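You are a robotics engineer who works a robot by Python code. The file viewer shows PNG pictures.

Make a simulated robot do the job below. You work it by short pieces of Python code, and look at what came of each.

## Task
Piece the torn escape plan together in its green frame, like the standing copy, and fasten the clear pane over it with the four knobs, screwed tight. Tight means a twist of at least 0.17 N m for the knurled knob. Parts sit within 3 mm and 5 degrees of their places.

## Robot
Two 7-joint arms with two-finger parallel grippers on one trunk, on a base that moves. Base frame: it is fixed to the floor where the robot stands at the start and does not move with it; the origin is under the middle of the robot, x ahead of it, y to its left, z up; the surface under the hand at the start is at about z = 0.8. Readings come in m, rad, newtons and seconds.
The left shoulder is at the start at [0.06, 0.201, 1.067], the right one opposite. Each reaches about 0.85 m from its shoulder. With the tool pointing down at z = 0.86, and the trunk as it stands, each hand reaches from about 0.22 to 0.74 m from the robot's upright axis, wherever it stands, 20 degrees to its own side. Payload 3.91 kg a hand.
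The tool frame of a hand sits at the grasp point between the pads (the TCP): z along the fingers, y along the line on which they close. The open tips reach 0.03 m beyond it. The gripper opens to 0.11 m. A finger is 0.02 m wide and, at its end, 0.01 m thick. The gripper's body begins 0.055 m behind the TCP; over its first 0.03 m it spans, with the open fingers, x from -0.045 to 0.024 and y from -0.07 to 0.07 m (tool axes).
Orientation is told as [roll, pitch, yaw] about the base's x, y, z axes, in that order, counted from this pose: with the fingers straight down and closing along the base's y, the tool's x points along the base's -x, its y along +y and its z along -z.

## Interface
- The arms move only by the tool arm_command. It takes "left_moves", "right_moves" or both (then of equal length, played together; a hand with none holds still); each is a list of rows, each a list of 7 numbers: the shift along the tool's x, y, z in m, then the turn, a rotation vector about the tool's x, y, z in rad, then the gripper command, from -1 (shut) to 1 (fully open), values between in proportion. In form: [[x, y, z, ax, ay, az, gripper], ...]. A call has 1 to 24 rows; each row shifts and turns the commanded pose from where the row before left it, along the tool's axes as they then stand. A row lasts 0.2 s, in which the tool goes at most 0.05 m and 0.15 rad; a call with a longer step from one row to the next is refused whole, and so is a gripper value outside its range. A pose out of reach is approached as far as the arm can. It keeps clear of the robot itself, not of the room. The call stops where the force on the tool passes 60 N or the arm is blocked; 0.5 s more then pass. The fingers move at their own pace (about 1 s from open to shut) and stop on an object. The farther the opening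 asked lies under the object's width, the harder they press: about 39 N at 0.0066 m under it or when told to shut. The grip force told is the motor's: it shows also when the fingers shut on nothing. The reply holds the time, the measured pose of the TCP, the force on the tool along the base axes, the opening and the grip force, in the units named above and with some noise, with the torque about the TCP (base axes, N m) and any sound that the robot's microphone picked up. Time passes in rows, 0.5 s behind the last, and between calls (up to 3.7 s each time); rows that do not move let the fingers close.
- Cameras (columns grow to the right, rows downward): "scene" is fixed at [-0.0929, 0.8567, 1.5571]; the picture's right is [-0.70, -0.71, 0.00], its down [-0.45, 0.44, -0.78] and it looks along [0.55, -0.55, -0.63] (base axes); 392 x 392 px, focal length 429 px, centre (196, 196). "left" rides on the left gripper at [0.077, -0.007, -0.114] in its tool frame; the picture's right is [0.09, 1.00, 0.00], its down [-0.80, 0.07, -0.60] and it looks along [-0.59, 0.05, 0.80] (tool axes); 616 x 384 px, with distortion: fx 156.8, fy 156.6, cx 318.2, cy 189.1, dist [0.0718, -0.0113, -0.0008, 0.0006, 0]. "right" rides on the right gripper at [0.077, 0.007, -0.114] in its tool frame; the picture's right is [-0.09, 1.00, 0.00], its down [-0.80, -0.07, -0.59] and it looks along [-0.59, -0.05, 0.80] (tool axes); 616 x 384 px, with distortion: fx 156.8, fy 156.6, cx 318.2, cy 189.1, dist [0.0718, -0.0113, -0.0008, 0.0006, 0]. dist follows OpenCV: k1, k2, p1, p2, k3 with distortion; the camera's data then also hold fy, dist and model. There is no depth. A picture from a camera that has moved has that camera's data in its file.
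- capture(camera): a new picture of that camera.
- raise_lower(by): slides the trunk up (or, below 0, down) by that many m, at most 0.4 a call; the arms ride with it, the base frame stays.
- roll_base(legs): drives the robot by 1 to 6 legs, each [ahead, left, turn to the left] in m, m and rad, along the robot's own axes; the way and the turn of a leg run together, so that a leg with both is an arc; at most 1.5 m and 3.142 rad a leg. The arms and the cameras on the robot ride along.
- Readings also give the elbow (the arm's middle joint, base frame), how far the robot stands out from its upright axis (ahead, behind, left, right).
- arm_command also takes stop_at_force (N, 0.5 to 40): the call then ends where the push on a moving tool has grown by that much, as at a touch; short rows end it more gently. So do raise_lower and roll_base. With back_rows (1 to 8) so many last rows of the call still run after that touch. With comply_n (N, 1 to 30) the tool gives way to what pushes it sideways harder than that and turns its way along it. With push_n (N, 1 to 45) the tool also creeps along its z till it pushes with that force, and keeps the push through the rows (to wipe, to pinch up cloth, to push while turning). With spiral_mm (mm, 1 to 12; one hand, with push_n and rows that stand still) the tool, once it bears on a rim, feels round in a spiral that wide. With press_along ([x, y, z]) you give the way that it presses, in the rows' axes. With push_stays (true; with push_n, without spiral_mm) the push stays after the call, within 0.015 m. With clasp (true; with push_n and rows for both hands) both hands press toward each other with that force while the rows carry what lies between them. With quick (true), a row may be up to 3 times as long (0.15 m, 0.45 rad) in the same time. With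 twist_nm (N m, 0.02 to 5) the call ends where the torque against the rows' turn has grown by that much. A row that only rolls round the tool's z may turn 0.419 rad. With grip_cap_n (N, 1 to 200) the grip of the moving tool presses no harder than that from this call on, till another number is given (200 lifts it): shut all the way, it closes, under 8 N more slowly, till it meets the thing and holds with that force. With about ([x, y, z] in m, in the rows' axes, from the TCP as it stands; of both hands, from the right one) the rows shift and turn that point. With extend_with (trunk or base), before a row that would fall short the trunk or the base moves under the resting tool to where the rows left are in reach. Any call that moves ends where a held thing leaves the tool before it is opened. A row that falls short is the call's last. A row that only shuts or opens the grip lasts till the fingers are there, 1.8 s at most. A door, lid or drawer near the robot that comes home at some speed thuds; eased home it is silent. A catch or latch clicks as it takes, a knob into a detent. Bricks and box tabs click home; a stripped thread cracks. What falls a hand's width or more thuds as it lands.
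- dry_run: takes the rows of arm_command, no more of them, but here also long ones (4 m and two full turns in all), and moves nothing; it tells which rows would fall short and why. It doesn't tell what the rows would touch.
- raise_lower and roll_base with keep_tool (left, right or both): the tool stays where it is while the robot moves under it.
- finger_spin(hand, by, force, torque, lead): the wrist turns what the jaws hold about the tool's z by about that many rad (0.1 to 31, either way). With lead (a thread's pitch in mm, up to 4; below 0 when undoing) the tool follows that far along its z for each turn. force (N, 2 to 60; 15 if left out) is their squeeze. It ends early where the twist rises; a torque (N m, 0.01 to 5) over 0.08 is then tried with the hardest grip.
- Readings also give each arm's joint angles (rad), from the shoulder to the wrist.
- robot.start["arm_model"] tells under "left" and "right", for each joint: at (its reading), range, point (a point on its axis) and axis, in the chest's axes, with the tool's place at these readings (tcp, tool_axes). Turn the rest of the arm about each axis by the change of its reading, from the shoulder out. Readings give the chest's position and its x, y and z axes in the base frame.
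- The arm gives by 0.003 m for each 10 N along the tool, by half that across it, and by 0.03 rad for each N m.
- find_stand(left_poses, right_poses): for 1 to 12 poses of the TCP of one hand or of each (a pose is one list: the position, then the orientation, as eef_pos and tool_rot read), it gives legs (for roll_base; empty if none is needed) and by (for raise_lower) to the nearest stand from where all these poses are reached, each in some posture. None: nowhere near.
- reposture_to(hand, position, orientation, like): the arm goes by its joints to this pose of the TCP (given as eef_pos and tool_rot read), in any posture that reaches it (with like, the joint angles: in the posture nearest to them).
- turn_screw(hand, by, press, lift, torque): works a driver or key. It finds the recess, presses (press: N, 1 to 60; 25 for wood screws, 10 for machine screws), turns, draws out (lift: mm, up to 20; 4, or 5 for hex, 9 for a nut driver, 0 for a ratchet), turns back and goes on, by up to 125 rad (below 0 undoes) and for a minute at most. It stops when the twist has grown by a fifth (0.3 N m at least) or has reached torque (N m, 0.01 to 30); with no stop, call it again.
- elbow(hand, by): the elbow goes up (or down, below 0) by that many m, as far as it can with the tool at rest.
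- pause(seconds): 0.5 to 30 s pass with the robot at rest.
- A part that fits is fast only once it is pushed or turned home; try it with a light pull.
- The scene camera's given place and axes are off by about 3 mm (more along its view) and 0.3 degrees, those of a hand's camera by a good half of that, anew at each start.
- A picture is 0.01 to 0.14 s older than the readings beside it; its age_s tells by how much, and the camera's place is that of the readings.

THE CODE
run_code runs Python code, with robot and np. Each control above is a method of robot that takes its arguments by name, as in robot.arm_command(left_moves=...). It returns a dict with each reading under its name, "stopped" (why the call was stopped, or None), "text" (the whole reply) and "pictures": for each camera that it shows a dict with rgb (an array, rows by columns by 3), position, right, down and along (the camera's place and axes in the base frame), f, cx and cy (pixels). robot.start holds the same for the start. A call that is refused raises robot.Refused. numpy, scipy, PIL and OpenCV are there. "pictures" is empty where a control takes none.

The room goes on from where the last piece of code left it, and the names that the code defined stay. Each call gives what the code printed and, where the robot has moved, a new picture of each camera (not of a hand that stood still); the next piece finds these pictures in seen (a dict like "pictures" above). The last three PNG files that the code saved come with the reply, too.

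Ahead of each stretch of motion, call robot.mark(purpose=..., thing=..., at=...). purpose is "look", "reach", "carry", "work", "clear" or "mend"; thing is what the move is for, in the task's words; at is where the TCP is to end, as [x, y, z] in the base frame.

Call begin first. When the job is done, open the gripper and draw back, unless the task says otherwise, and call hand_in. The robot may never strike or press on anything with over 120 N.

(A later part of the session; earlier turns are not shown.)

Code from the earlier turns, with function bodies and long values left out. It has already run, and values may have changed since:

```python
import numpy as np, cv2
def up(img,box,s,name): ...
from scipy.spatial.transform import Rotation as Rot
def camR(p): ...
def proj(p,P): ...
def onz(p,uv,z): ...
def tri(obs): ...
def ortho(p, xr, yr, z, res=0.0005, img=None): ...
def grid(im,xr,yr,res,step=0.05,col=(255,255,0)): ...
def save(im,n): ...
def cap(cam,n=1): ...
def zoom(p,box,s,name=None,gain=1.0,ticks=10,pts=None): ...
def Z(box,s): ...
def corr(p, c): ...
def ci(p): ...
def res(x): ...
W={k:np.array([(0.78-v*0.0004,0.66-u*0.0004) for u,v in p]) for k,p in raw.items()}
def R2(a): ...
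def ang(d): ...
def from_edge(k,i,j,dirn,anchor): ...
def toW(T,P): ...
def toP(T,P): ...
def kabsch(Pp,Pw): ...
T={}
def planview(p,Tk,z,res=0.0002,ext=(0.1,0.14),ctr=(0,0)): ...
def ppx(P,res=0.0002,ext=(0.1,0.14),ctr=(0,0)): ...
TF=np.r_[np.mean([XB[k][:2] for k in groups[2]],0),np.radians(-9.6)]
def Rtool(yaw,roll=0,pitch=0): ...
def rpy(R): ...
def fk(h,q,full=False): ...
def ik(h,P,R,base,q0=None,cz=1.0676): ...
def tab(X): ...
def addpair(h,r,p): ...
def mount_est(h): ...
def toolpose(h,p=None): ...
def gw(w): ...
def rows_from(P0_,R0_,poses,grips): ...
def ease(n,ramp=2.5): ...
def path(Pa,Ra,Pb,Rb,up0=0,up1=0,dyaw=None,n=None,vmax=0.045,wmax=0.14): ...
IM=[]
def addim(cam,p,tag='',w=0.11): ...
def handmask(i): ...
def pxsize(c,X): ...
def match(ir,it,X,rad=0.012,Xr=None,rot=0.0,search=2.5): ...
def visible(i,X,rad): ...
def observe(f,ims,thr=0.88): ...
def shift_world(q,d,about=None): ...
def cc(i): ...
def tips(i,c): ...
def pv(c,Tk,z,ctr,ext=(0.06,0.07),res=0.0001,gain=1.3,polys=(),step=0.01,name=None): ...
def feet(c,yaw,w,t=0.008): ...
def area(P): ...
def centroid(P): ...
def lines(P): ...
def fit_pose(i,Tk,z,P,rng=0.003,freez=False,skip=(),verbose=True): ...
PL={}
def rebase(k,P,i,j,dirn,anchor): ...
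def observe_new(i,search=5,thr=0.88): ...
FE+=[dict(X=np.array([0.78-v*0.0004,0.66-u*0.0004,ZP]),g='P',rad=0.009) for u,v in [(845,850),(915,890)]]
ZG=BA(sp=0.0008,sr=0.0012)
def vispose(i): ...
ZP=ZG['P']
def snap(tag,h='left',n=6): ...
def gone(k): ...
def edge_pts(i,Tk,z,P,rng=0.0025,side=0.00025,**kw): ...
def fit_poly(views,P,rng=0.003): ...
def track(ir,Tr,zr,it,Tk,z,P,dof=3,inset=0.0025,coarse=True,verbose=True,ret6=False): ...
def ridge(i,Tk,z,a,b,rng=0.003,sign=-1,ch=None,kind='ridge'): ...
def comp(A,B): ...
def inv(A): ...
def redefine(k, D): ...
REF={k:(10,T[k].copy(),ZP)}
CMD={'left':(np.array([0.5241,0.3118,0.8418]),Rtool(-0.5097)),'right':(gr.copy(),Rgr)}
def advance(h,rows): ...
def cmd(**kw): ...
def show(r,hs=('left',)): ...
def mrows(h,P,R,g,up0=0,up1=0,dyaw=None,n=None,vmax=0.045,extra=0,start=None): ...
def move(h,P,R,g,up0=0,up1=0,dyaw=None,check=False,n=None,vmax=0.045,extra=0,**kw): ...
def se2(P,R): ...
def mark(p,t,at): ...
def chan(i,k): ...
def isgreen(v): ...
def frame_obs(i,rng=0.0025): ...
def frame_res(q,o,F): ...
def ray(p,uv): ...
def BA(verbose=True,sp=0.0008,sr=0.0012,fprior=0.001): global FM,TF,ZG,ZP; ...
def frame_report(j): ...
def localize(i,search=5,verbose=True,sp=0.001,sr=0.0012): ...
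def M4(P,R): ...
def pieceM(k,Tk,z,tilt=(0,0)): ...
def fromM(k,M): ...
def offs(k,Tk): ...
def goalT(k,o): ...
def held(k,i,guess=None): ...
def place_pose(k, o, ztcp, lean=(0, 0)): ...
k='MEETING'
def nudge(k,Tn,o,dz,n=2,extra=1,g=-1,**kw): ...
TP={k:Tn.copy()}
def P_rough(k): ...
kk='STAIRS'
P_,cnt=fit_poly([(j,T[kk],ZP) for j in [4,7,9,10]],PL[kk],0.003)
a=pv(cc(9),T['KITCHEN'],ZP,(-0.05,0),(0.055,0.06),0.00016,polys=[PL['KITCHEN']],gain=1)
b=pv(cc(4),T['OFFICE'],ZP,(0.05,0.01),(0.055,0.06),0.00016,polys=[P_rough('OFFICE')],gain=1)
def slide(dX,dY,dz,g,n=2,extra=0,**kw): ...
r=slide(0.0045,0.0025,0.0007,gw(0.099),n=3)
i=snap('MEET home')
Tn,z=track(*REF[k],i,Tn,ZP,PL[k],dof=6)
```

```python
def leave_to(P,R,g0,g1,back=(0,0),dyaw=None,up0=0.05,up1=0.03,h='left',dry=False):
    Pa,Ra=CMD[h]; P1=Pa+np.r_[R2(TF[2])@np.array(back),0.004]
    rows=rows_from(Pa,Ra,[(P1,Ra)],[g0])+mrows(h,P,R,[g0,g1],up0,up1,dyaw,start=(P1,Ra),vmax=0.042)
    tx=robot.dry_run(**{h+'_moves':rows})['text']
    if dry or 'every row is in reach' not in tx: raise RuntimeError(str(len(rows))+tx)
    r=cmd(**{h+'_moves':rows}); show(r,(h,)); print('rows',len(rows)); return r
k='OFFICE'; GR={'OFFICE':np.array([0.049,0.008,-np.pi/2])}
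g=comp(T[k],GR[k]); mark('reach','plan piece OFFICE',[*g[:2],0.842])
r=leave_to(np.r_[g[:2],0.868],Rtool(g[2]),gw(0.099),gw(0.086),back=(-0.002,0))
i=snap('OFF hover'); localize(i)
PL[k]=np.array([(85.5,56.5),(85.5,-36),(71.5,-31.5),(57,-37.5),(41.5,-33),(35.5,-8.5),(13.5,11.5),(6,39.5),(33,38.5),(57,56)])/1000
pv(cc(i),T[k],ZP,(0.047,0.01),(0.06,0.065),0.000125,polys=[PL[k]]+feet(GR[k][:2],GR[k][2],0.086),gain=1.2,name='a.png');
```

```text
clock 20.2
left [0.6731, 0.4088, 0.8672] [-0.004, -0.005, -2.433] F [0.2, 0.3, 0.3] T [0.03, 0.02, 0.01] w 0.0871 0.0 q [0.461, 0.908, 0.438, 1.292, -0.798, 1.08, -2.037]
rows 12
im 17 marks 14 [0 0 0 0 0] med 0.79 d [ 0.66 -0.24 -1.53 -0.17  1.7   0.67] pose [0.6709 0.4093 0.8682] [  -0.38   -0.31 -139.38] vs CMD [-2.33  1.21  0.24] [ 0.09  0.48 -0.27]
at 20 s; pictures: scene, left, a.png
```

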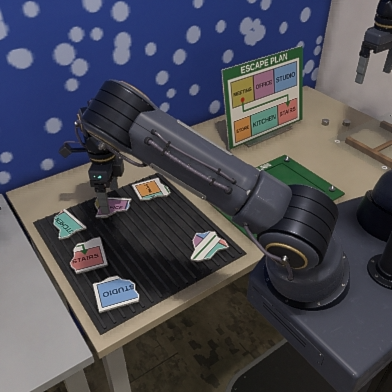

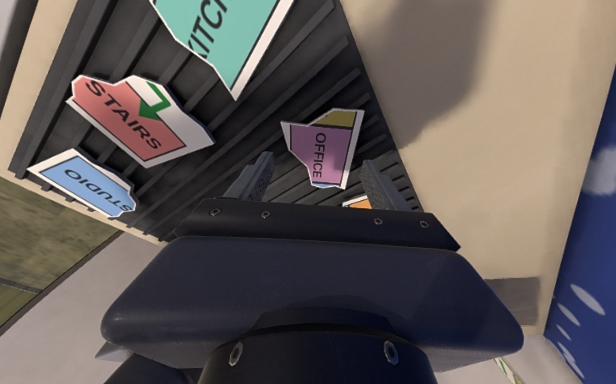

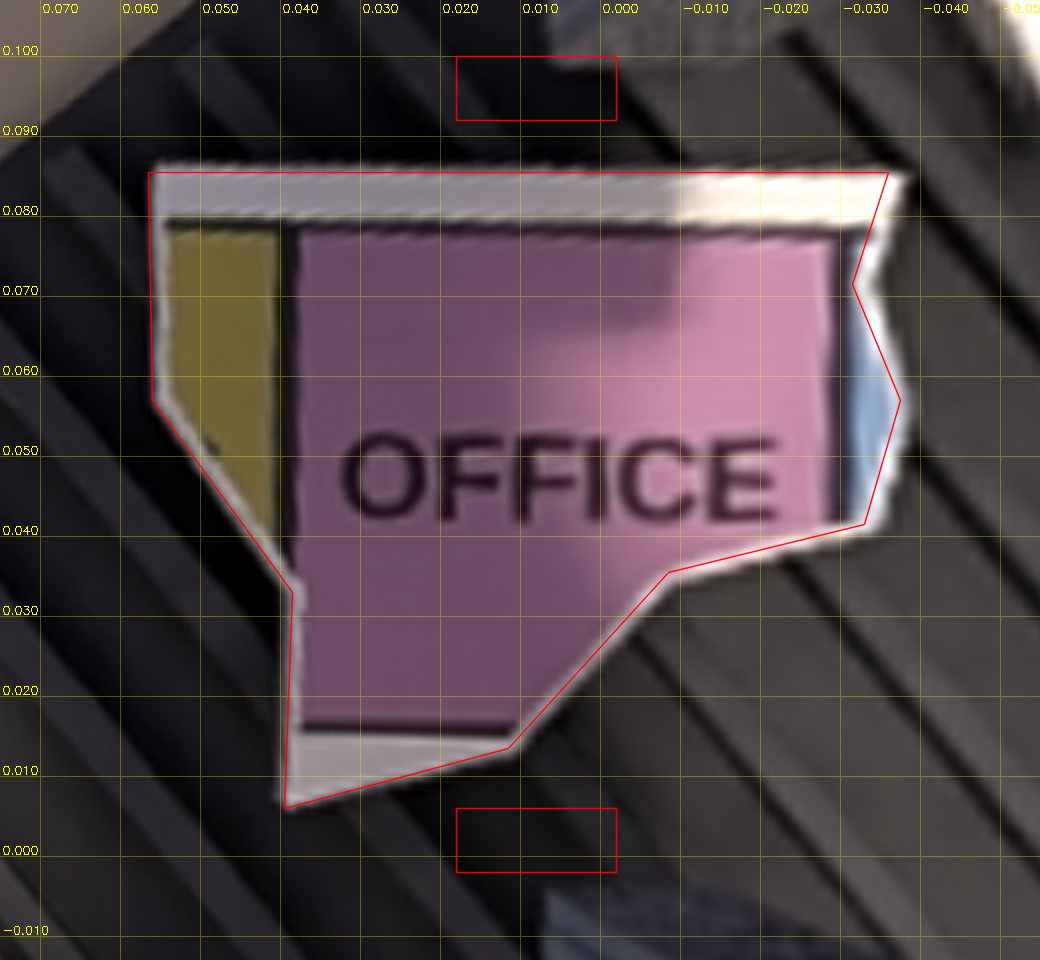

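```python
def addmarks(k,ps,ims):
    for p in ps:
        f=dict(X=np.r_[toW(T[k],p),ZP],g='P',rad=0.009); observe(f,ims); FE.append(f)
addmarks('OFFICE',[(0.047,0.027),(0.047,0.006),(0.047,-0.016),(0.078,0.039),(0.078,-0.03),(0.016,0.035)],[0,1,2,3,4,5,7,8,9,10,17])
addmarks('KITCHEN',[(-0.05,0.032),(-0.05,0.012),(-0.05,-0.012),(-0.078,-0.04)],[0,1,2,3,4,5,7,8,9,10,11,17])
BA()
def align_walls(k,i,Tk,z,hs=(),vs=()):
    """hs: (X, Y0, Y1) of printed walls that run across; vs: (Y, X0, X1).  Gives the plan frame that fits them."""
    A=[];b=[];c=centroid(PL[k])
    for X,y0,y1 in hs:
        q=ridge(i,Tk,z,(X,y0),(X,y1)); print('h',(q*1000).round(2).tolist())
        for p in q: A.append([1,0,-(p[1]-c[1])]); b.append(p[0]-X)
    for Y,x0,x1 in vs:
        q=ridge(i,Tk,z,(x0,Y),(x1,Y)); print('v',(q*1000).round(2).tolist())
        for p in q: A.append([0,1,p[0]-c[0]]); b.append(p[1]-Y)
    d=np.linalg.lstsq(np.array(A),np.array(b),rcond=None)[0]; print('d',(d*[1000,1000,57.3]).round(2),'res',((np.array(A)@d-b)*1000).round(2))
    return np.r_[c+d[:2]-R2(d[2])@c,d[2]]
P_,cnt=fit_poly([(17,T[k],ZP),(4,T[k],ZP),(7,T[k],ZP),(9,T[k],ZP)],PL[k],0.003); PL[k]=P_; print(cnt)
redefine(k,align_walls(k,17,T[k],ZP,hs=[(0.0775,0.035,-0.026),(0.0147,0.035,0.014)])); print((PL[k]*1000).round(1).tolist(),centroid(PL[k]))
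print((PL['MEETING']*1000).round(1).tolist())
pv(cc(i),T[k],ZP,(0.047,0.01),(0.06,0.065),0.000125,polys=[PL[k],(PL['MEETING'],(0,255,0))]+feet(GR[k][:2],GR[k][2],0.086),gain=1.2,name='a.png');
```

```text
rms 0.424
scene [-2.75  1.31  1.11  0.33  1.49  3.12 -0.01 -0.05  0.37] sd [1.55 1.55 0.98 1.35 1.45 1.68 0.48 0.48 0.95]
left [-0.57 -3.43  0.63 -0.11  1.37  0.69  0.04  0.07 -0.82] sd [0.75 0.85 1.03 0.38 0.81 1.06 0.09 0.14 0.86]
right [-1.77  0.77  2.84  0.63  0.84 -0.51  0.2   0.12 -0.19] sd [1.11 1.03 1.19 0.76 0.99 1.14 0.14 0.19 0.93]
{'F': 0.8116, 'P': 0.8162} {'x': 0.4143, 'y': 0.0545, 'th': -0.1696, 'zt': 0.804, 'zf': 0.8101, 'zr': 0.8161, 'zs': 0.8168, 'ax': 0.1176, 'ay': 0.1646, 'ix': 0.0855, 'iy': 0.1205, 'rw': 0.0052, 'sx': 0.0879, 'sy': 0.1427, 'rs': 0.009}
0 scene P0 29 0 [0.29] 
1 left P0 26 391 [0.41, 0.21] [-1.37 -0.07  0.97 -1.01 -0.11 -0.25]
2 right P0 26 313 [0.63, 0.24] [ 0.13  0.16  0.22 -0.34  0.25  0.72]
3 scene P1 26 0 [0.22] 
4 left P1 38 216 [0.48, 0.22] [-0.31  0.64 -0.66 -0.66 -0.69 -0.81]
5 right P1 37 286 [0.43, 0.23] [ 0.35 -2.09  0.32 -0.37 -0.23 -0.78]
7 left P2 32 270 [0.27, 0.3] [ 0.45  0.59 -0.54  0.84  0.16 -0.31]
8 right P2 13 332 [0.3, 0.16] [-0.23  1.04 -0.84  0.89  0.03  0.23]
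9 left MEET low 26 161 [0.32, 0.2] [ 0.44 -0.19  0.28  1.04  0.24  1.59]
10 left MEET touch 23 151 [0.23, 0.15] [-0.35 -0.53  1.1   1.25  0.94 -0.26]
11 left MEET grip 13 153 [0.22, 0.18] [-1.07  0.73  0.35 -0.34 -0.22  0.23]
12 left MEET hover 0 209 [0.18] [-0.58 -0.13  0.57  0.2  -0.97 -0.48]
13 left MEET near 0 216 [0.18] [-0.35 -0.17 -1.34 -0.54  0.06 -0.3 ]
14 left MEET down 0 215 [0.2] [-0.21 -0.35 -0.1  -0.71  0.16  0.03]
15 left MEET rel 0 217 [0.21] [-0.1  -0.37 -0.77 -0.65  0.12 -0.01]
16 left MEET home 0 222 [0.18] [-0.18 -0.71  0.58  0.39 -0.02  0.36]
17 left OFF hover 20 0 [0.29] [ 0.17 -0.22 -0.93  0.36  0.27  0.81]
[167, 10, 16, 11, 22, 41, 25, 69, 6, 25]
h [[79.31, 35.0], [78.59, -26.0]]
h [[16.83, 35.0], [16.36, 14.0]]
d [ 1.61  0.   -0.82] res [ 0.15 -0.   -0.16  0.  ]
[[84.8, 56.2], [85.1, -38.4], [70.7, -34.9], [55.5, -39.8], [40.5, -35.8], [33.6, -10.3], [11.9, 9.6], [4.5, 38.2], [32.0, 38.1], [55.1, 55.5]] [0.05383697 0.01035355]
[[85.0, 120.0], [85.0, 58.6], [55.7, 57.7], [31.2, 40.4], [0.5, 41.7], [2.7, 67.9], [-8.4, 92.9], [-4.7, 120.0]]
at 20 s; pictures: a.png
```

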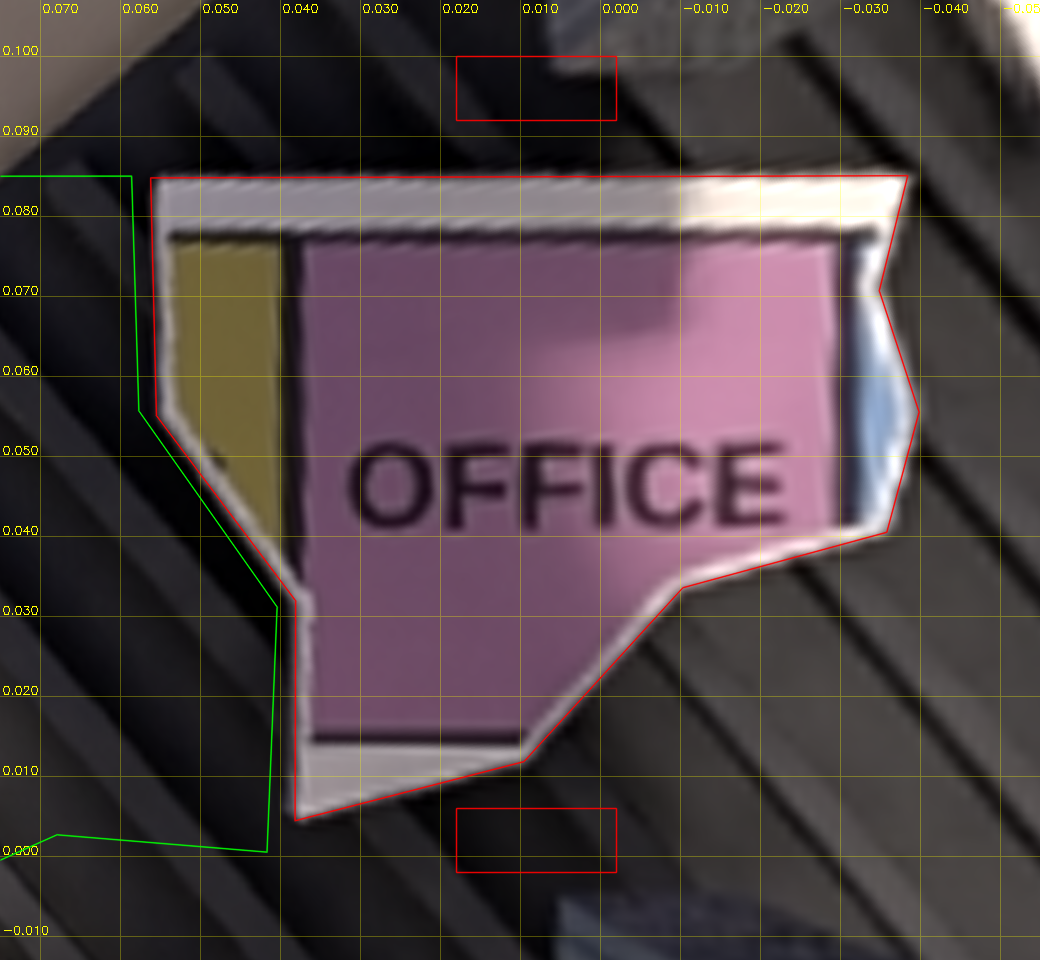

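```python
REFUV={}
def setref(k,i):
    REFUV[k]=(i,PL[k].copy(),proj(cc(i),np.c_[toW(T[k],PL[k]),np.full(len(PL[k]),ZP)])); REF[k]=(i,T[k].copy(),ZP)
def refresh():
    for k,(i,P,uv) in REFUV.items(): T[k]=kabsch(P,onz(cc(i),uv,ZP)[:,:2]); REF[k]=(i,T[k].copy(),ZP)
kk='MEETING'; T[kk],_=fit_pose(10,T[kk],ZP,PL[kk]); setref(kk,10); TP[kk],_=track(*REF[kk],16,TP[kk],ZP,PL[kk],dof=4); OFFS={kk:offs(kk,TP[kk])}; print(OFFS)
redefine(k,np.array([0,-0.0017,0])); GR[k]=np.array([0.048,0.008,-np.pi/2])
def corrected(h,P,R,i,gain=1.0,rg=0.7):
    Pv,Rv=vispose(i); Pc,Rc=CMD[h]; e=Rot.from_matrix(Rc@Rv.T).as_rotvec()*rg
    return np.array(P)+gain*(Pc-Pv),Rot.from_rotvec(e).as_matrix()@R
def descend(k,i,w,zt=0.8425,gain=0.85):
    g=comp(T[k],GR[k]); P,R=corrected('left',np.r_[g[:2],zt],Rtool(g[2]),i,gain)
    move('left',P,R,gw(w),n=5,extra=1); j=snap(k+' low'); P,R=localize(j)
    e=comp(inv(g),se2(P,R)); e[2]=(e[2]+np.pi)%(2*np.pi)-np.pi; print('grip error along pad, across, deg',(e*[1000,1000,57.3]).round(2),'z',round((P[2]-zt)*1000,2)); return j,e,P[2]-zt
def grip(k,j):
    setref(k,j); gone(k); r=cmd(left_moves=[[0,0,0,0,0,0,-1]],grip_cap_n=7.5); show(r)
    i=snap(k+' grip'); localize(i); held(k,i,(T[k],ZP)); zoom(IM[i],(220,100,420,220),7,'c.png',ticks=10,gain=1.4); return i
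j,e,dz=descend(k,17,0.084)
if abs(e[1])<0.0013 and abs(dz)<0.0008: i=grip(k,j)
```

```text
fit n 156 med 0.09 z 0.8162 {0: 0.04, 1: -0.01, 2: 0.04, 4: 0.05, 5: -0.02, 6: 0.11}
track 16 ncc 0.944 cen [0.4672 0.1316] deg -10.11 z 0.8162 tilt [0. 0.]
{'MEETING': array([ 0.51, -0.14, -0.39])}
clock 21.7
left [0.6734, 0.4057, 0.8417] [0.001, 0.003, -2.441] F [0.4, 0.1, 0.4] T [-0.03, 0.01, 0.0] w 0.0841 0.1 q [0.463, 0.951, 0.417, 1.297, -0.824, 1.021, -2.026]
rows 6 err mm [-0.55 -0.31  0.53] deg [ 0.13  0.19 -0.11]
im 18 marks 18 [0 0 0 0 0] med 0.44 d [ 0.55  0.49 -0.04 -0.89 -1.1  -0.46] pose [0.6724 0.4056 0.8422] [  -0.01    0.17 -139.88] vs CMD [-1.5  -1.34  0.06] [ 0.16  0.22 -0.11]
grip error along pad, across, deg [0.7  0.83 0.05] z -0.29
clock 22.9
left [0.6717, 0.4069, 0.8415] [0.0, 0.002, -2.441] F [0.2, -0.5, 2.3] T [0.0, 0.01, -0.01] w 0.0738 9.0 q [0.463, 0.953, 0.417, 1.293, -0.822, 1.026, -2.03]
  > left_mean force: [-0.27, -0.11, 0.4]
  > right_mean force: [-0.15, -0.05, -0.03]
im 19 marks 14 [0 0 0 0 0] med 0.41 d [ 0.05  0.3  -0.9  -0.01  0.15  0.19] pose [0.6724 0.4058 0.8427] [  -0.13    0.06 -139.89] vs CMD [-1.44 -1.15  0.54] [ 0.18  0.38 -0.12]
track 19 ncc 0.99 cen [0.6794 0.4043] deg -50.3 z 0.8163 tilt [-0.12  0.02]
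  offset from its place mm,mm,deg [148.37 377.46 -40.58] TCP above top 26.42 TCP in plan [48.29  7.63]
at 23 s; pictures: scene, left, c.png
```

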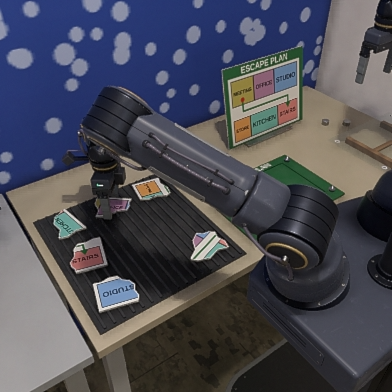

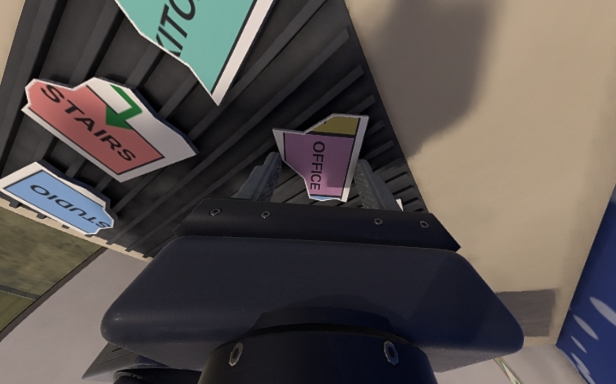

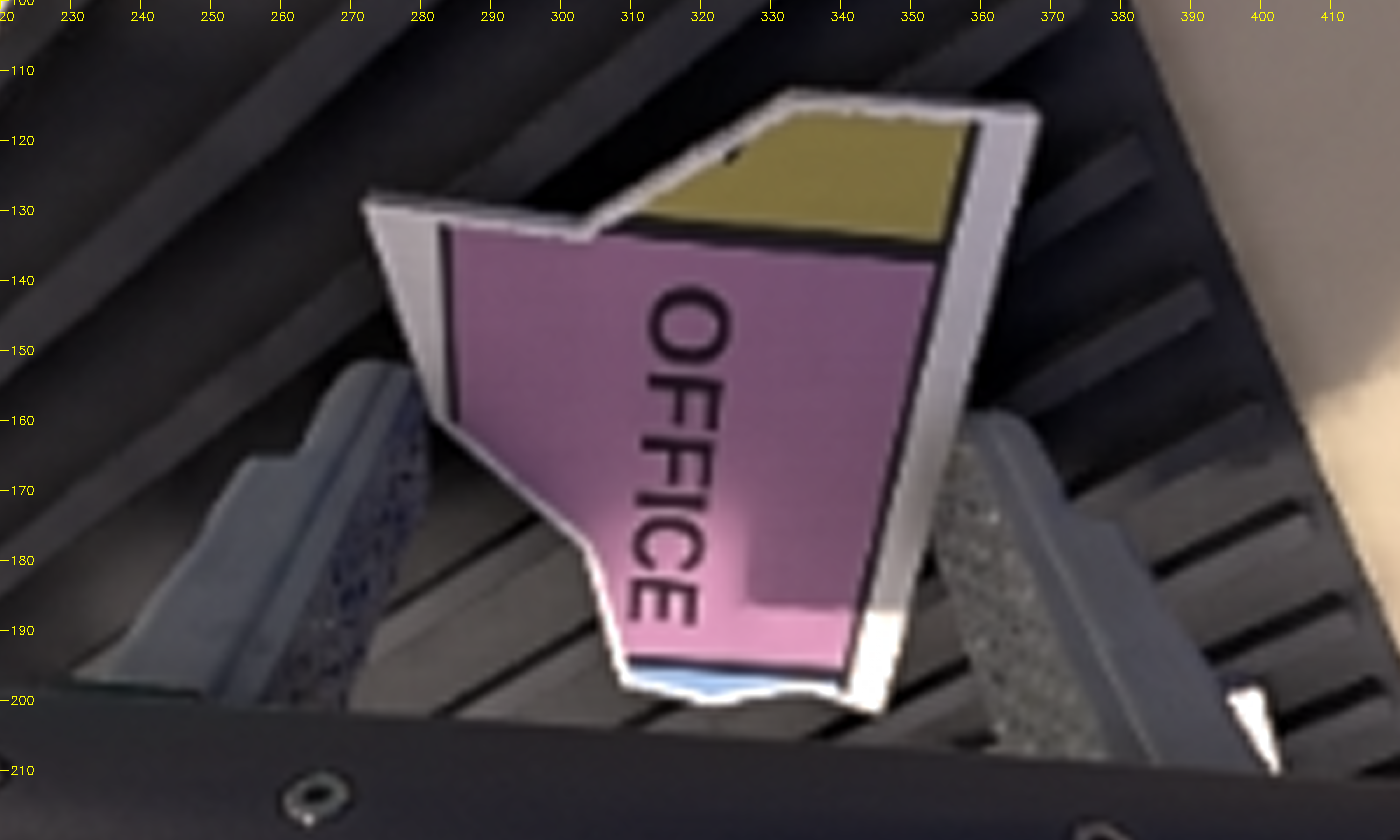

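```python
P_,cnt=fit_poly([(j,T[k],ZP) for j in (17,18,4,7,9)],PL[k],0.002); PL[k]=P_; print(cnt,(P_*1000).round(1).tolist()); held(k,19,(T[k],ZP))
def carry(k,o,z=0.8515,bias=(0.002,0,0.001),dyaw=None,up0=0.06,up1=0.05,lean=(0,0)):
    P,R=place_pose(k,o,z,lean); mark('carry','plan piece '+k,[*P[:2],0.844])
    move('left',P+bias,R,-1,up0,up1,dyaw,check=True,vmax=0.04,extra=1); i=snap(k+' hover'); localize(i); return (i,)+held(k,i)
i,Tn,z,tl=carry(k,(-0.3,-0.8,0))
kk='MEETING'; Tm,_=track(*REF[kk],i,TP[kk],ZP,PL[kk],dof=6); print(offs(kk,Tm))
zoom(IM[i],(100,0,500,220),3.8,'c.png',ticks=20,gain=1.4);
```

```text
[253, 11, 22, 12, 44, 66, 40, 69, 6, 25] [[84.9, 57.9], [85.1, -36.8], [70.9, -33.0], [55.8, -38.1], [40.6, -34.3], [33.6, -8.5], [11.8, 11.3], [4.5, 39.9], [32.0, 39.8], [55.1, 57.2]]
track 19 ncc 0.99 cen [0.6794 0.4043] deg -50.3 z 0.8163 tilt [-0.12  0.01]
  offset from its place mm,mm,deg [148.37 377.44 -40.58] TCP above top 26.42 TCP in plan [48.29  7.63]
clock 26.0
left [0.4628, 0.0503, 0.8528] [0.002, 0.001, -1.736] F [-0.3, -0.3, -0.3] T [0.03, 0.03, 0.0] w 0.0737 9.8 q [-0.412, 1.045, 0.272, 1.635, -0.747, 0.838, -0.391]
rows 15 err mm [-0.76 -2.94  0.57] deg [ 0.02  0.04 -0.24]
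im 20 marks 0 [46  0 49  0  0] med 0.12 d [ 0.47  0.15  0.68 -0.13  0.02 -0.28] pose [0.4639 0.0503 0.8528] [ -0.05   0.04 -99.5 ] vs CMD [-0.86 -2.87  0.26] [ 0.05  0.05 -0.2 ]
track 20 ncc 0.966 cen [0.4702 0.0537] deg -9.94 z 0.8263 tilt [ 0.02 -0.05]
  offset from its place mm,mm,deg [ 1.31 -3.49 -0.22] TCP above top 26.48 TCP in plan [48.24  7.69]
track 20 ncc 0.95 cen [0.4671 0.1306] deg -9.89 z 0.8163 tilt [-0.37 -0.01]
[ 0.59 -1.18 -0.18]
at 26 s; pictures: scene, left, c.png
```

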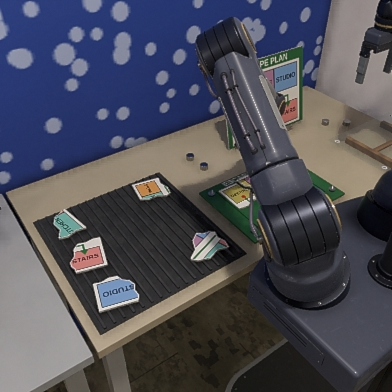

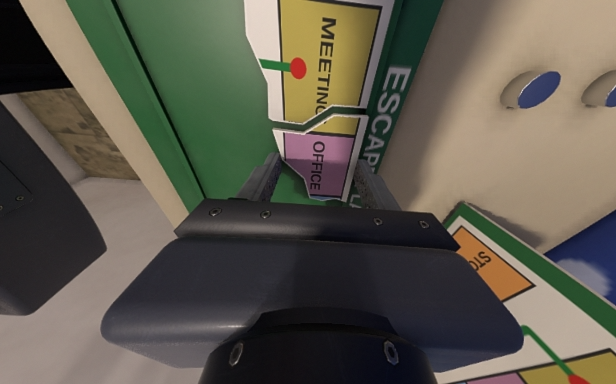

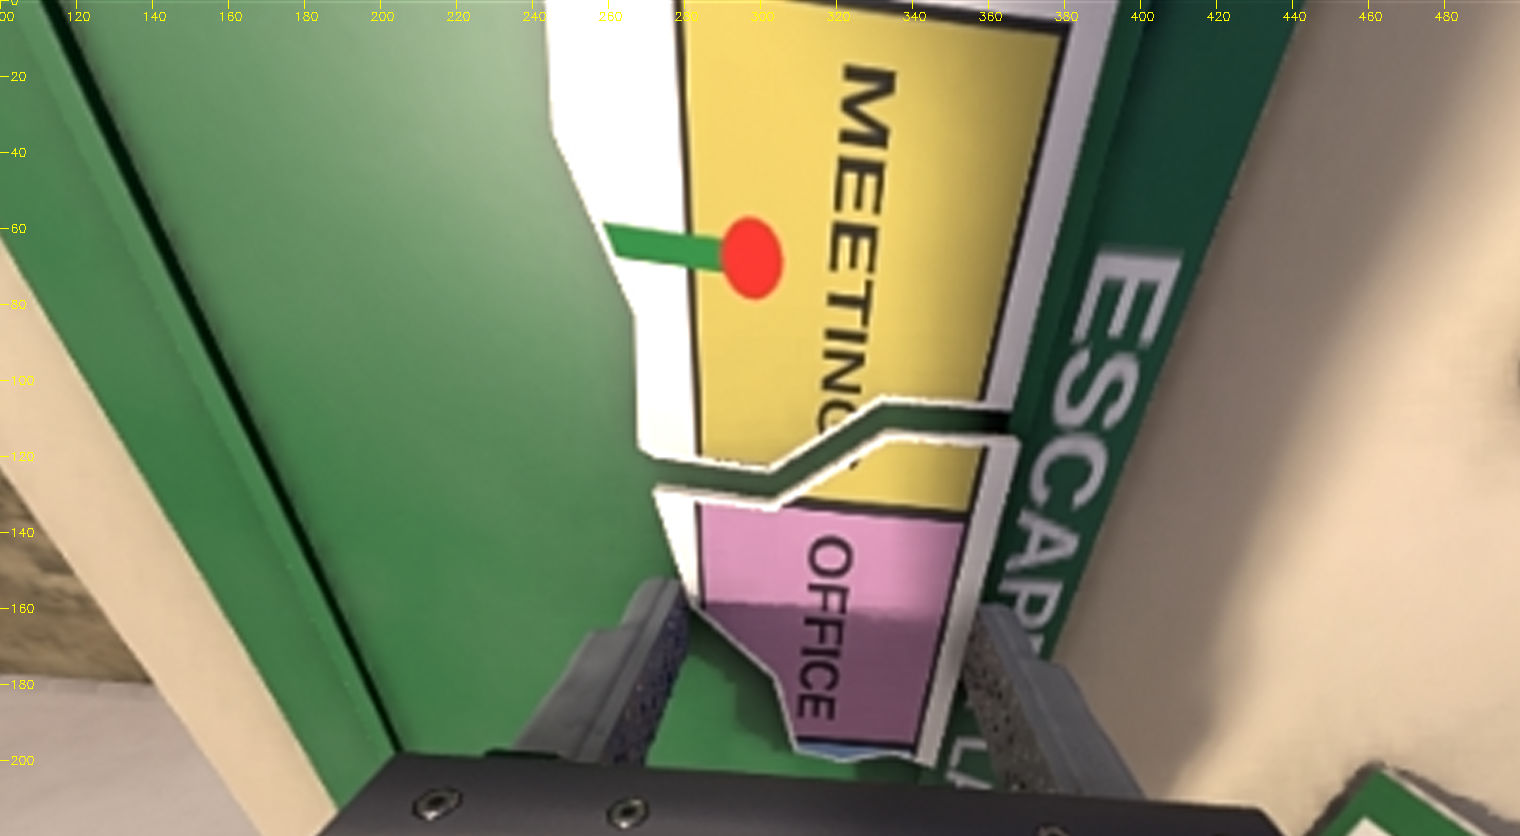

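```python
IM[20]['d'][3:5]+=R2(TF[2])@[0,0.001]
for y in (0.082,0.064,0.046,0.028):
    f=dict(X=np.r_[toW(TF,(0.1035,y)),ZG['F']],g='F',rad=0.0105); observe(f,[1,2,4,5,7,8,9,10,11,20],thr=0.85); FE.append(f); print({a:round(b[1],2) for a,b in f['obs'].items()})
BA(False); refresh(); print(IM[20]['d']*1000)
Tm,_=track(*REF[kk],i,TP[kk],ZP,PL[kk],dof=4); print(offs(kk,Tm))
Tn,z,tl=held(k,i)
def look(k,others=(),tag=''):
    i=snap(k+tag); localize(i); o=held(k,i)
    for kk in others: TP[kk],_=track(*REF[kk],i,goalT(kk,OFFS[kk]),ZP,PL[kk],dof=3,verbose=False); print(' ',kk,offs(kk,TP[kk]))
    return (i,)+o
r=nudge(k,Tn,(-0.6,-0.9,0),0.8448-vispose(i)[0][2],n=4); i,Tn,z,tl=look(k,['MEETING'])
```

```text
{20: 1, 4: np.float64(0.86)}
{20: 1, 2: np.float64(0.88), 5: np.float64(0.9)}
{20: 1, 2: np.float64(0.95), 4: np.float64(0.89), 5: np.float64(0.95), 8: np.float64(0.9)}
{20: 1, 2: np.float64(0.9), 5: np.float64(0.92), 8: np.float64(0.85), 9: np.float64(0.93), 10: np.float64(0.92), 11: np.float64(0.92)}
rms 0.423
scene [-2.6   1.21  1.12  0.4   1.68  2.58 -0.   -0.06  0.3 ] sd [1.55 1.49 0.89 1.29 1.44 1.58 0.48 0.48 0.94]
left [-0.54 -3.51  0.6  -0.01  1.28  0.77  0.04  0.04 -0.88] sd [0.72 0.75 0.88 0.33 0.8  1.04 0.08 0.13 0.86]
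right [-1.48  0.74  2.76  0.31  0.92 -0.56  0.15  0.04 -0.12] sd [1.09 0.97 1.08 0.72 0.96 1.13 0.13 0.18 0.93]
{'F': 0.8114, 'P': 0.816} {'x': 0.4144, 'y': 0.0543, 'th': -0.1696, 'zt': 0.8038, 'zf': 0.8099, 'zr': 0.8159, 'zs': 0.8166, 'ax': 0.1177, 'ay': 0.1647, 'ix': 0.0856, 'iy': 0.1206, 'rw': 0.0052, 'sx': 0.088, 'sy': 0.1428, 'rs': 0.009}
[ 0.85388778 -0.10424116  0.39110276  0.03749558  1.05923605 -0.24905085]
track 20 ncc 0.952 cen [0.4673 0.1317] deg -9.93 z 0.8161 tilt [0. 0.]
[ 0.56  0.14 -0.21]
track 20 ncc 0.966 cen [0.4704 0.0547] deg -9.95 z 0.826 tilt [ 0.01 -0.02]
  offset from its place mm,mm,deg [ 1.31 -2.26 -0.24] TCP above top 26.75 TCP in plan [48.14  7.75]
clock 27.4
left [0.4623, 0.0524, 0.8457] [0.0, -0.001, -1.731] F [-0.6, 0.0, 0.8] T [0.0, -0.04, -0.02] w 0.0737 9.2 q [-0.414, 1.058, 0.262, 1.644, -0.754, 0.815, -0.379]
rows 5 err mm [-1.14 -2.27  0.39] deg [ 0.05  0.06 -0.01]
im 21 marks 4 [46  0 46  0  0] med 0.13 d [-1.   -0.11 -1.93 -0.03  0.38  0.1 ] pose [0.4618 0.0528 0.8451] [ -0.05  -0.01 -99.19] vs CMD [-1.3  -1.99  0.57] [-0.01  0.05 -0.12]
track 21 ncc 0.965 cen [0.4681 0.0561] deg -9.64 z 0.8184 tilt [-0.01 -0.1 ]
  offset from its place mm,mm,deg [-1.18 -1.23  0.08] TCP above top 26.76 TCP in plan [48.13  7.78]
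  MEETING [ 0.51  0.06 -0.13]
at 27 s; pictures: scene, left
```

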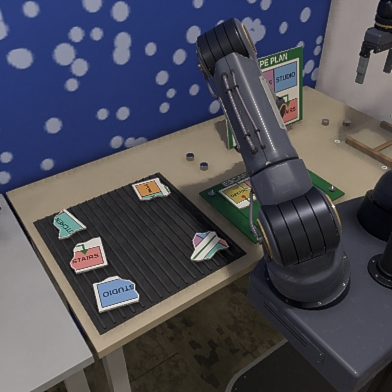

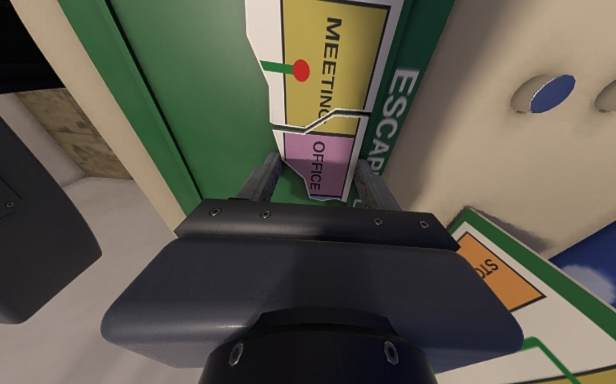

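```python
r=nudge(k,Tn,(0.6,1.3,0),-0.0006,n=2); i,Tn,z,tl=look(k,['MEETING'])
pv(cc(i),TF,ZP,(0.047,0.04),(0.055,0.085),0.000125,gain=1.0,name='a.png');
```

```text
clock 28.2
left [0.4629, 0.0552, 0.8434] [0.004, -0.003, -1.736] F [-0.8, -2.1, 4.0] T [-0.06, -0.16, -0.05] w 0.0737 9.6 q [-0.407, 1.054, 0.26, 1.649, -0.759, 0.808, -0.384]
rows 3 err mm [-2.03 -2.09  0.35] deg [-0.22 -0.11 -0.19]
im 22 marks 4 [46  0 46  0  0] med 0.11 d [ 0.93  0.04 -0.11  0.41  0.11  0.23] pose [0.4636 0.0552 0.8445] [  0.14  -0.15 -99.35] vs CMD [-1.64 -1.87  0.51] [-0.17 -0.11 -0.2 ]
track 22 ncc 0.965 cen [0.4701 0.0583] deg -9.79 z 0.8177 tilt [ 0.2  -0.22]
  offset from its place mm,mm,deg [ 0.34  1.29 -0.07] TCP above top 26.74 TCP in plan [48.05  7.85]
  MEETING [ 0.48  0.1  -0.17]
at 28 s; pictures: scene, a.png
```

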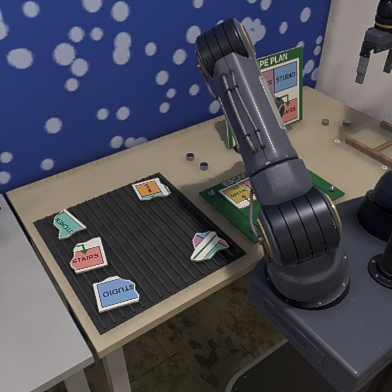

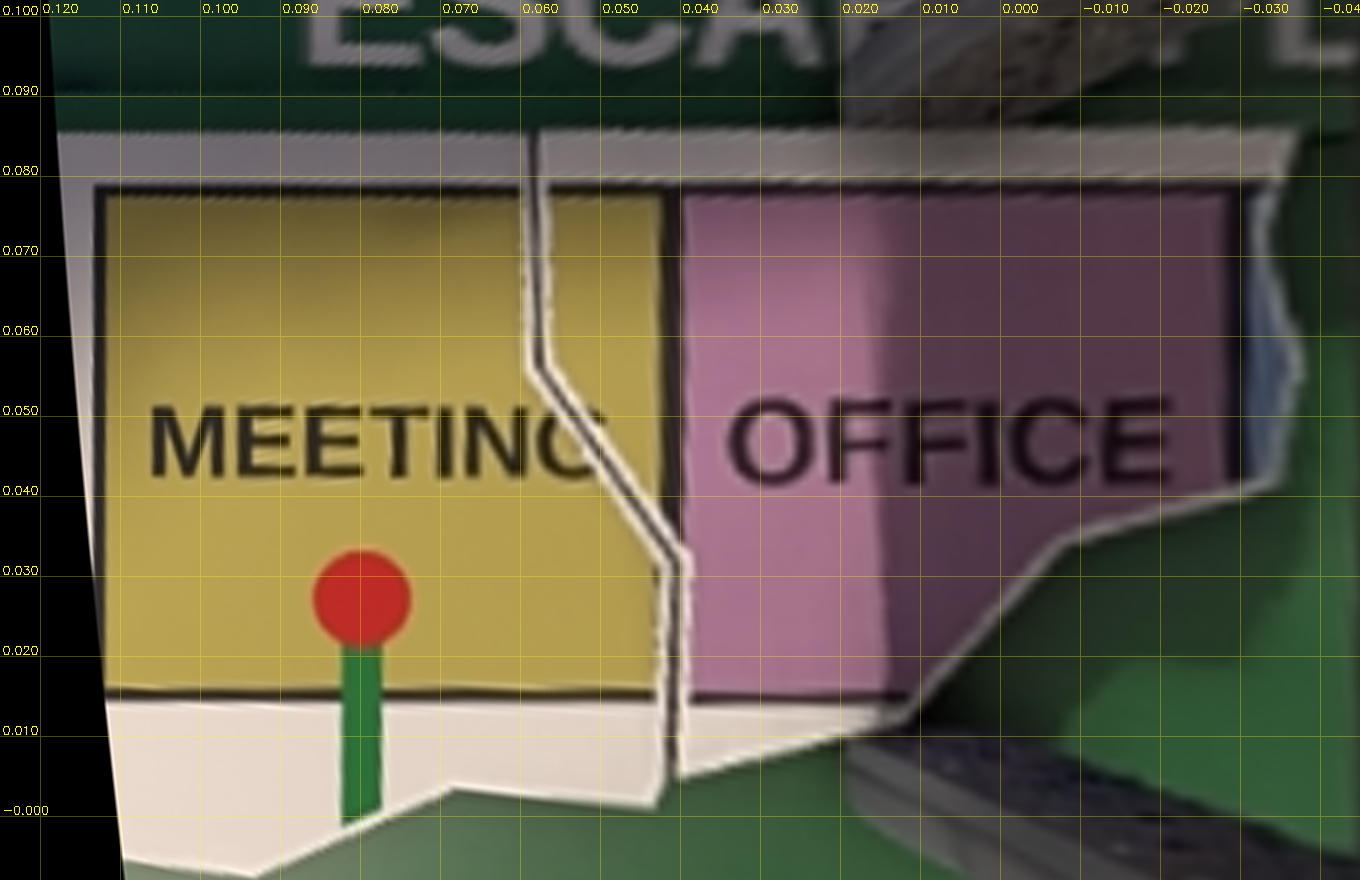

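```python
def release(k,w,Tn,others=()):
    r=cmd(left_moves=[[0,0,0,0,0,0,gw(w)]]); show(r); return lying(k,Tn,others)
def lying(k,Tn,others=()):
    i=snap(k+' rel'); localize(i); Tn,z,tl=track(*REF[k],i,Tn,ZP,PL[k],dof=6,ret6=True); OFFS[k]=offs(k,Tn); TP[k]=Tn; print(k,OFFS[k],'height over flat',round((z-ZP)*1000,2))
    for kk in others: TP[kk],_=track(*REF[kk],i,goalT(kk,OFFS[kk]),ZP,PL[kk],dof=3,verbose=False); print(' ',kk,offs(kk,TP[kk]))
    return i,Tn,z,tl
i,Tn,z,tl=release(k,0.081,Tn,['MEETING'])
pv(cc(i),TF,ZP,(0.047,0.04),(0.055,0.085),0.000125,gain=1.0,name='a.png',polys=[toP(TF,toW(TP[a],PL[a])) for a in TP]);
for ps in (64.9,-115.1):
    print(ps,ik('left',[0.44,0.572,0.843],Rtool(np.radians(ps)),(0.061,0.184,-0.162),q0=[0.4,0.6,0.3,1.9,-0.8,0.7,1.3 if ps>0 else -1.7]))
print(centroid(PL['STUDIO']))
```

```text
clock 29.4
left [0.4631, 0.0549, 0.8438] [0.004, -0.001, -1.736] F [0.4, 1.3, 0.5] T [0.01, 0.0, -0.01] w 0.0807 0.1 q [-0.408, 1.056, 0.26, 1.646, -0.757, 0.813, -0.384]
  > left_mean force: [0.05, 0.3, -0.11]
  > right_mean force: [0.01, -0.15, -0.04]
im 23 marks 4 [46  0 46  0  0] med 0.1 d [ 0.34 -0.51 -0.4   0.18 -0.1  -0.54] pose [0.4639 0.0548 0.8448] [  0.07  -0.01 -99.41] vs CMD [-1.33 -2.18  0.84] [-0.02 -0.06 -0.26]
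track 23 ncc 0.961 cen [0.4704 0.0583] deg -9.84 z 0.8161 tilt [0.02 0.05]
OFFICE [ 0.65  1.28 -0.12] height over flat 0.02
  MEETING [ 0.55  0.05 -0.17]
64.9 (array([ 0.88618945,  0.45463221,  0.16592913,  2.00030843, -0.66532611,  0.54831487,  1.09920796]), np.float64(2.8558240771820995e-05))
-115.1 (array([ 0.91257327,  0.45655373,  0.19757986,  2.00037276, -0.68792503,  0.55602601, -2.02451208]), np.float64(3.533622805364291e-05))
[ 0.0483509  -0.07951674]
at 29 s; pictures: scene, left, a.png
```

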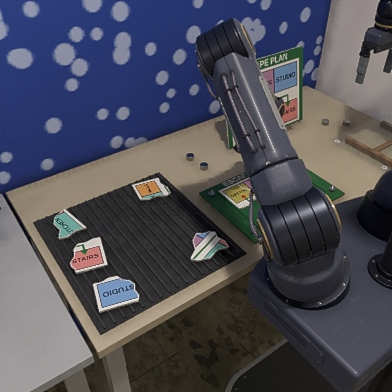

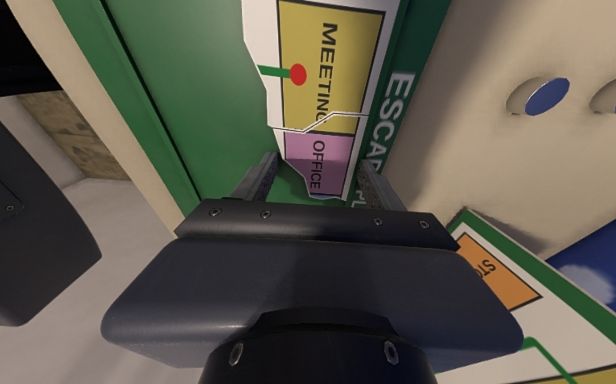

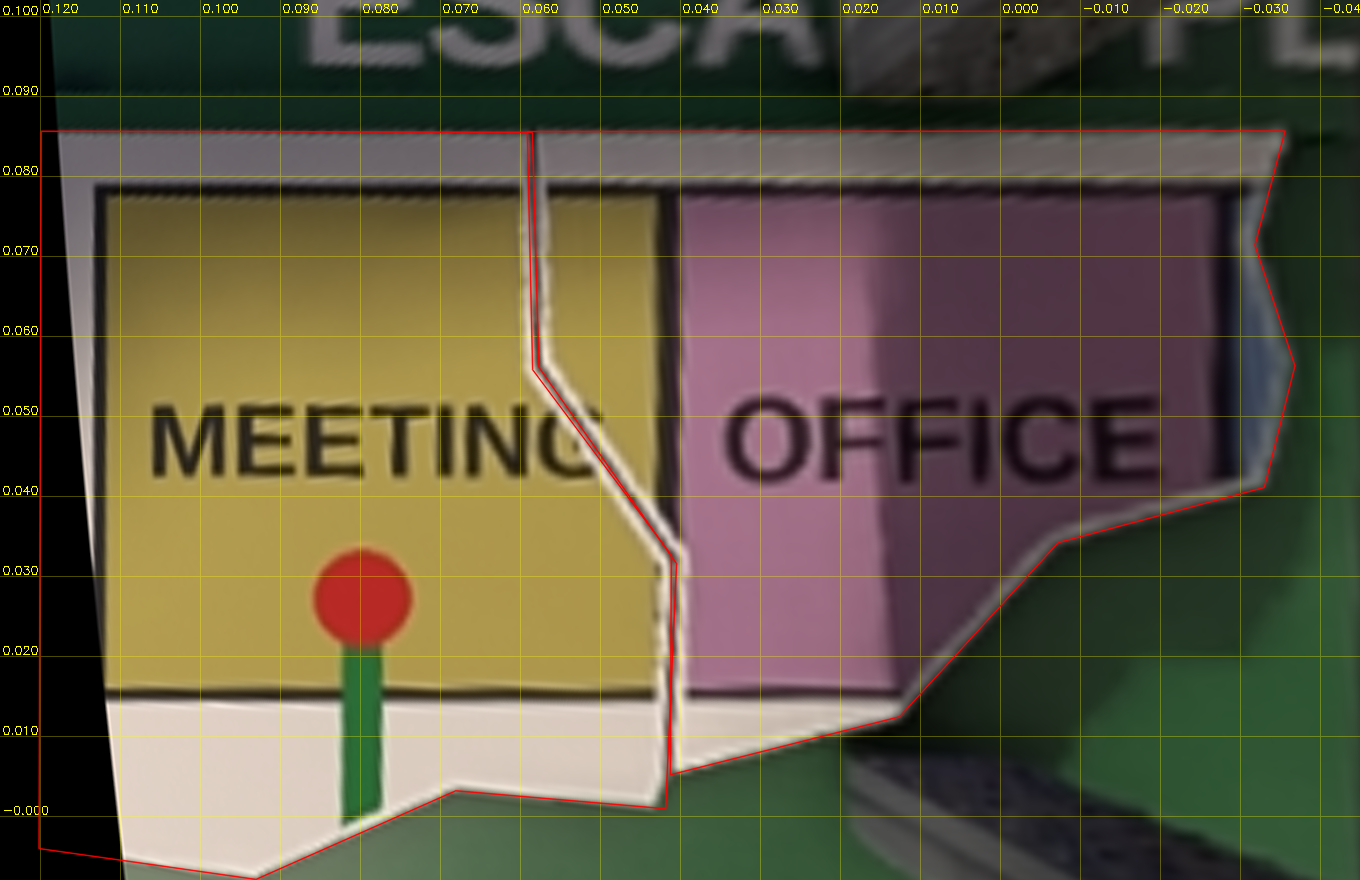

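```python
def path(Pa,Ra,Pb,Rb,up0=0,up1=0,dyaw=None,n=None,vmax=0.045,wmax=0.146):
    Pa=np.array(Pa,float);Pb=np.array(Pb,float); ea,eb=rpy(Ra),rpy(Rb); de=eb-ea
    de[2]=(de[2]+np.pi)%(2*np.pi)-np.pi
    if dyaw is not None: de[2]+=2*np.pi*np.round((dyaw-de[2])/(2*np.pi))
    u=np.linspace(0,1,400)[:,None]
    if up0 or up1:
        A=Pa+[0,0,up0];B=Pb+[0,0,up1]; C=(1-u)**3*Pa+3*u*(1-u)**2*A+3*u*u*(1-u)*B+u**3*Pb
    else: C=Pa+u*(Pb-Pa)
    dC=np.diff(C,axis=0)*([1,1,2] if (up0 or up1) else 1); cost=np.r_[0,np.cumsum(np.linalg.norm(dC,axis=1)/vmax+1e-12)]
    if n is None:
        n=1
        while np.diff(np.r_[0,ease(n)]).max()*max(cost[-1],np.linalg.norm(de)/wmax)>1: n+=1
    out=[]
    for s in ease(n):
        P=np.array([np.interp(s*cost[-1],cost,C[:,j]) for j in range(3)]); e=ea+s*de; out.append((P,Rtool(e[2],e[0],e[1])))
    return out
def leave_to(P,R,g0,g1,back=(0,0),dyaw=None,up0=0.05,up1=0.03,h='left',dry=False,first=0.01,extra=0,**kw):
    Pa,Ra=CMD[h]; P1=Pa+np.r_[R2(TF[2])@np.array(back),first]
    rows=rows_from(Pa,Ra,[(P1,Ra)],[g0])+mrows(h,P,R,[g0,g1],up0,up1,dyaw,start=(P1,Ra),vmax=0.045)
    rows+=[[0,0,0,0,0,0,g1]]*min(extra,24-len(rows))
    tx=robot.dry_run(**{h+'_moves':rows})['text']
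    if dry or 'every row is in reach' not in tx: raise RuntimeError(str(len(rows))+tx)
    r=cmd(**{h+'_moves':rows},**kw); show(r,(h,)); print('rows',len(rows)); return r
def carry(k,o,z=0.8515,bias=(0.0012,0.002,-0.0003),dyaw=None,up0=0.055,up1=0.05,lean=(0,0)):
    P,R=place_pose(k,o,z,lean); mark('carry','plan piece '+k,[*P[:2],0.8445])
    leave_to(P+bias,R,-1,-1,dyaw=dyaw,up0=up0,up1=up1,first=0.008,extra=1); i=snap(k+' hover'); localize(i); return (i,)+held(k,i)
k='STUDIO'; GR[k]=np.array([0.0445,-0.080,-np.pi/2]); T[k],_=fit_pose(4,T[k],ZP,PL[k])
g=comp(T[k],GR[k]); mark('reach','plan piece STUDIO',[*g[:2],0.8425])
r=leave_to(np.r_[g[:2]+[0.0015,0],0.866],Rtool(g[2]),gw(0.081),gw(0.094),dyaw=2.8)
i=snap('STUDIO hover'); localize(i)
pv(cc(i),T[k],ZP,(0.045,-0.078),(0.06,0.06),0.000125,polys=[PL[k]]+feet(GR[k][:2],GR[k][2],0.092),gain=1.2,name='a.png');
```

```text
fit n 261 med 0.06 z 0.816 {0: -0.02, 1: -0.04, 2: 0.0, 3: -0.06, 4: -0.06, 5: 0.01, 6: -0.04, 7: -0.01, 8: -0.02, 9: 0.0, 10: -0.03}
clock 35.4
left [0.4432, 0.5667, 0.8649] [0.0, -0.001, 1.127] F [-0.4, 0.6, -0.8] T [-0.03, 0.0, 0.0] w 0.0937 0.1 q [0.318, 0.424, -0.489, 2.009, -0.119, 0.513, 0.641]
rows 24
im 24 marks 16 [0 0 0 0 0] med 0.34 d [ 0.42 -0.8  -0.35 -0.28  1.12  0.37] pose [0.4443 0.5686 0.8658] [-0.09 -0.   64.68] vs CMD [-0.63  0.57 -0.24] [-0.04 -0.08 -0.21]
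at 35 s; pictures: scene, left, a.png
```

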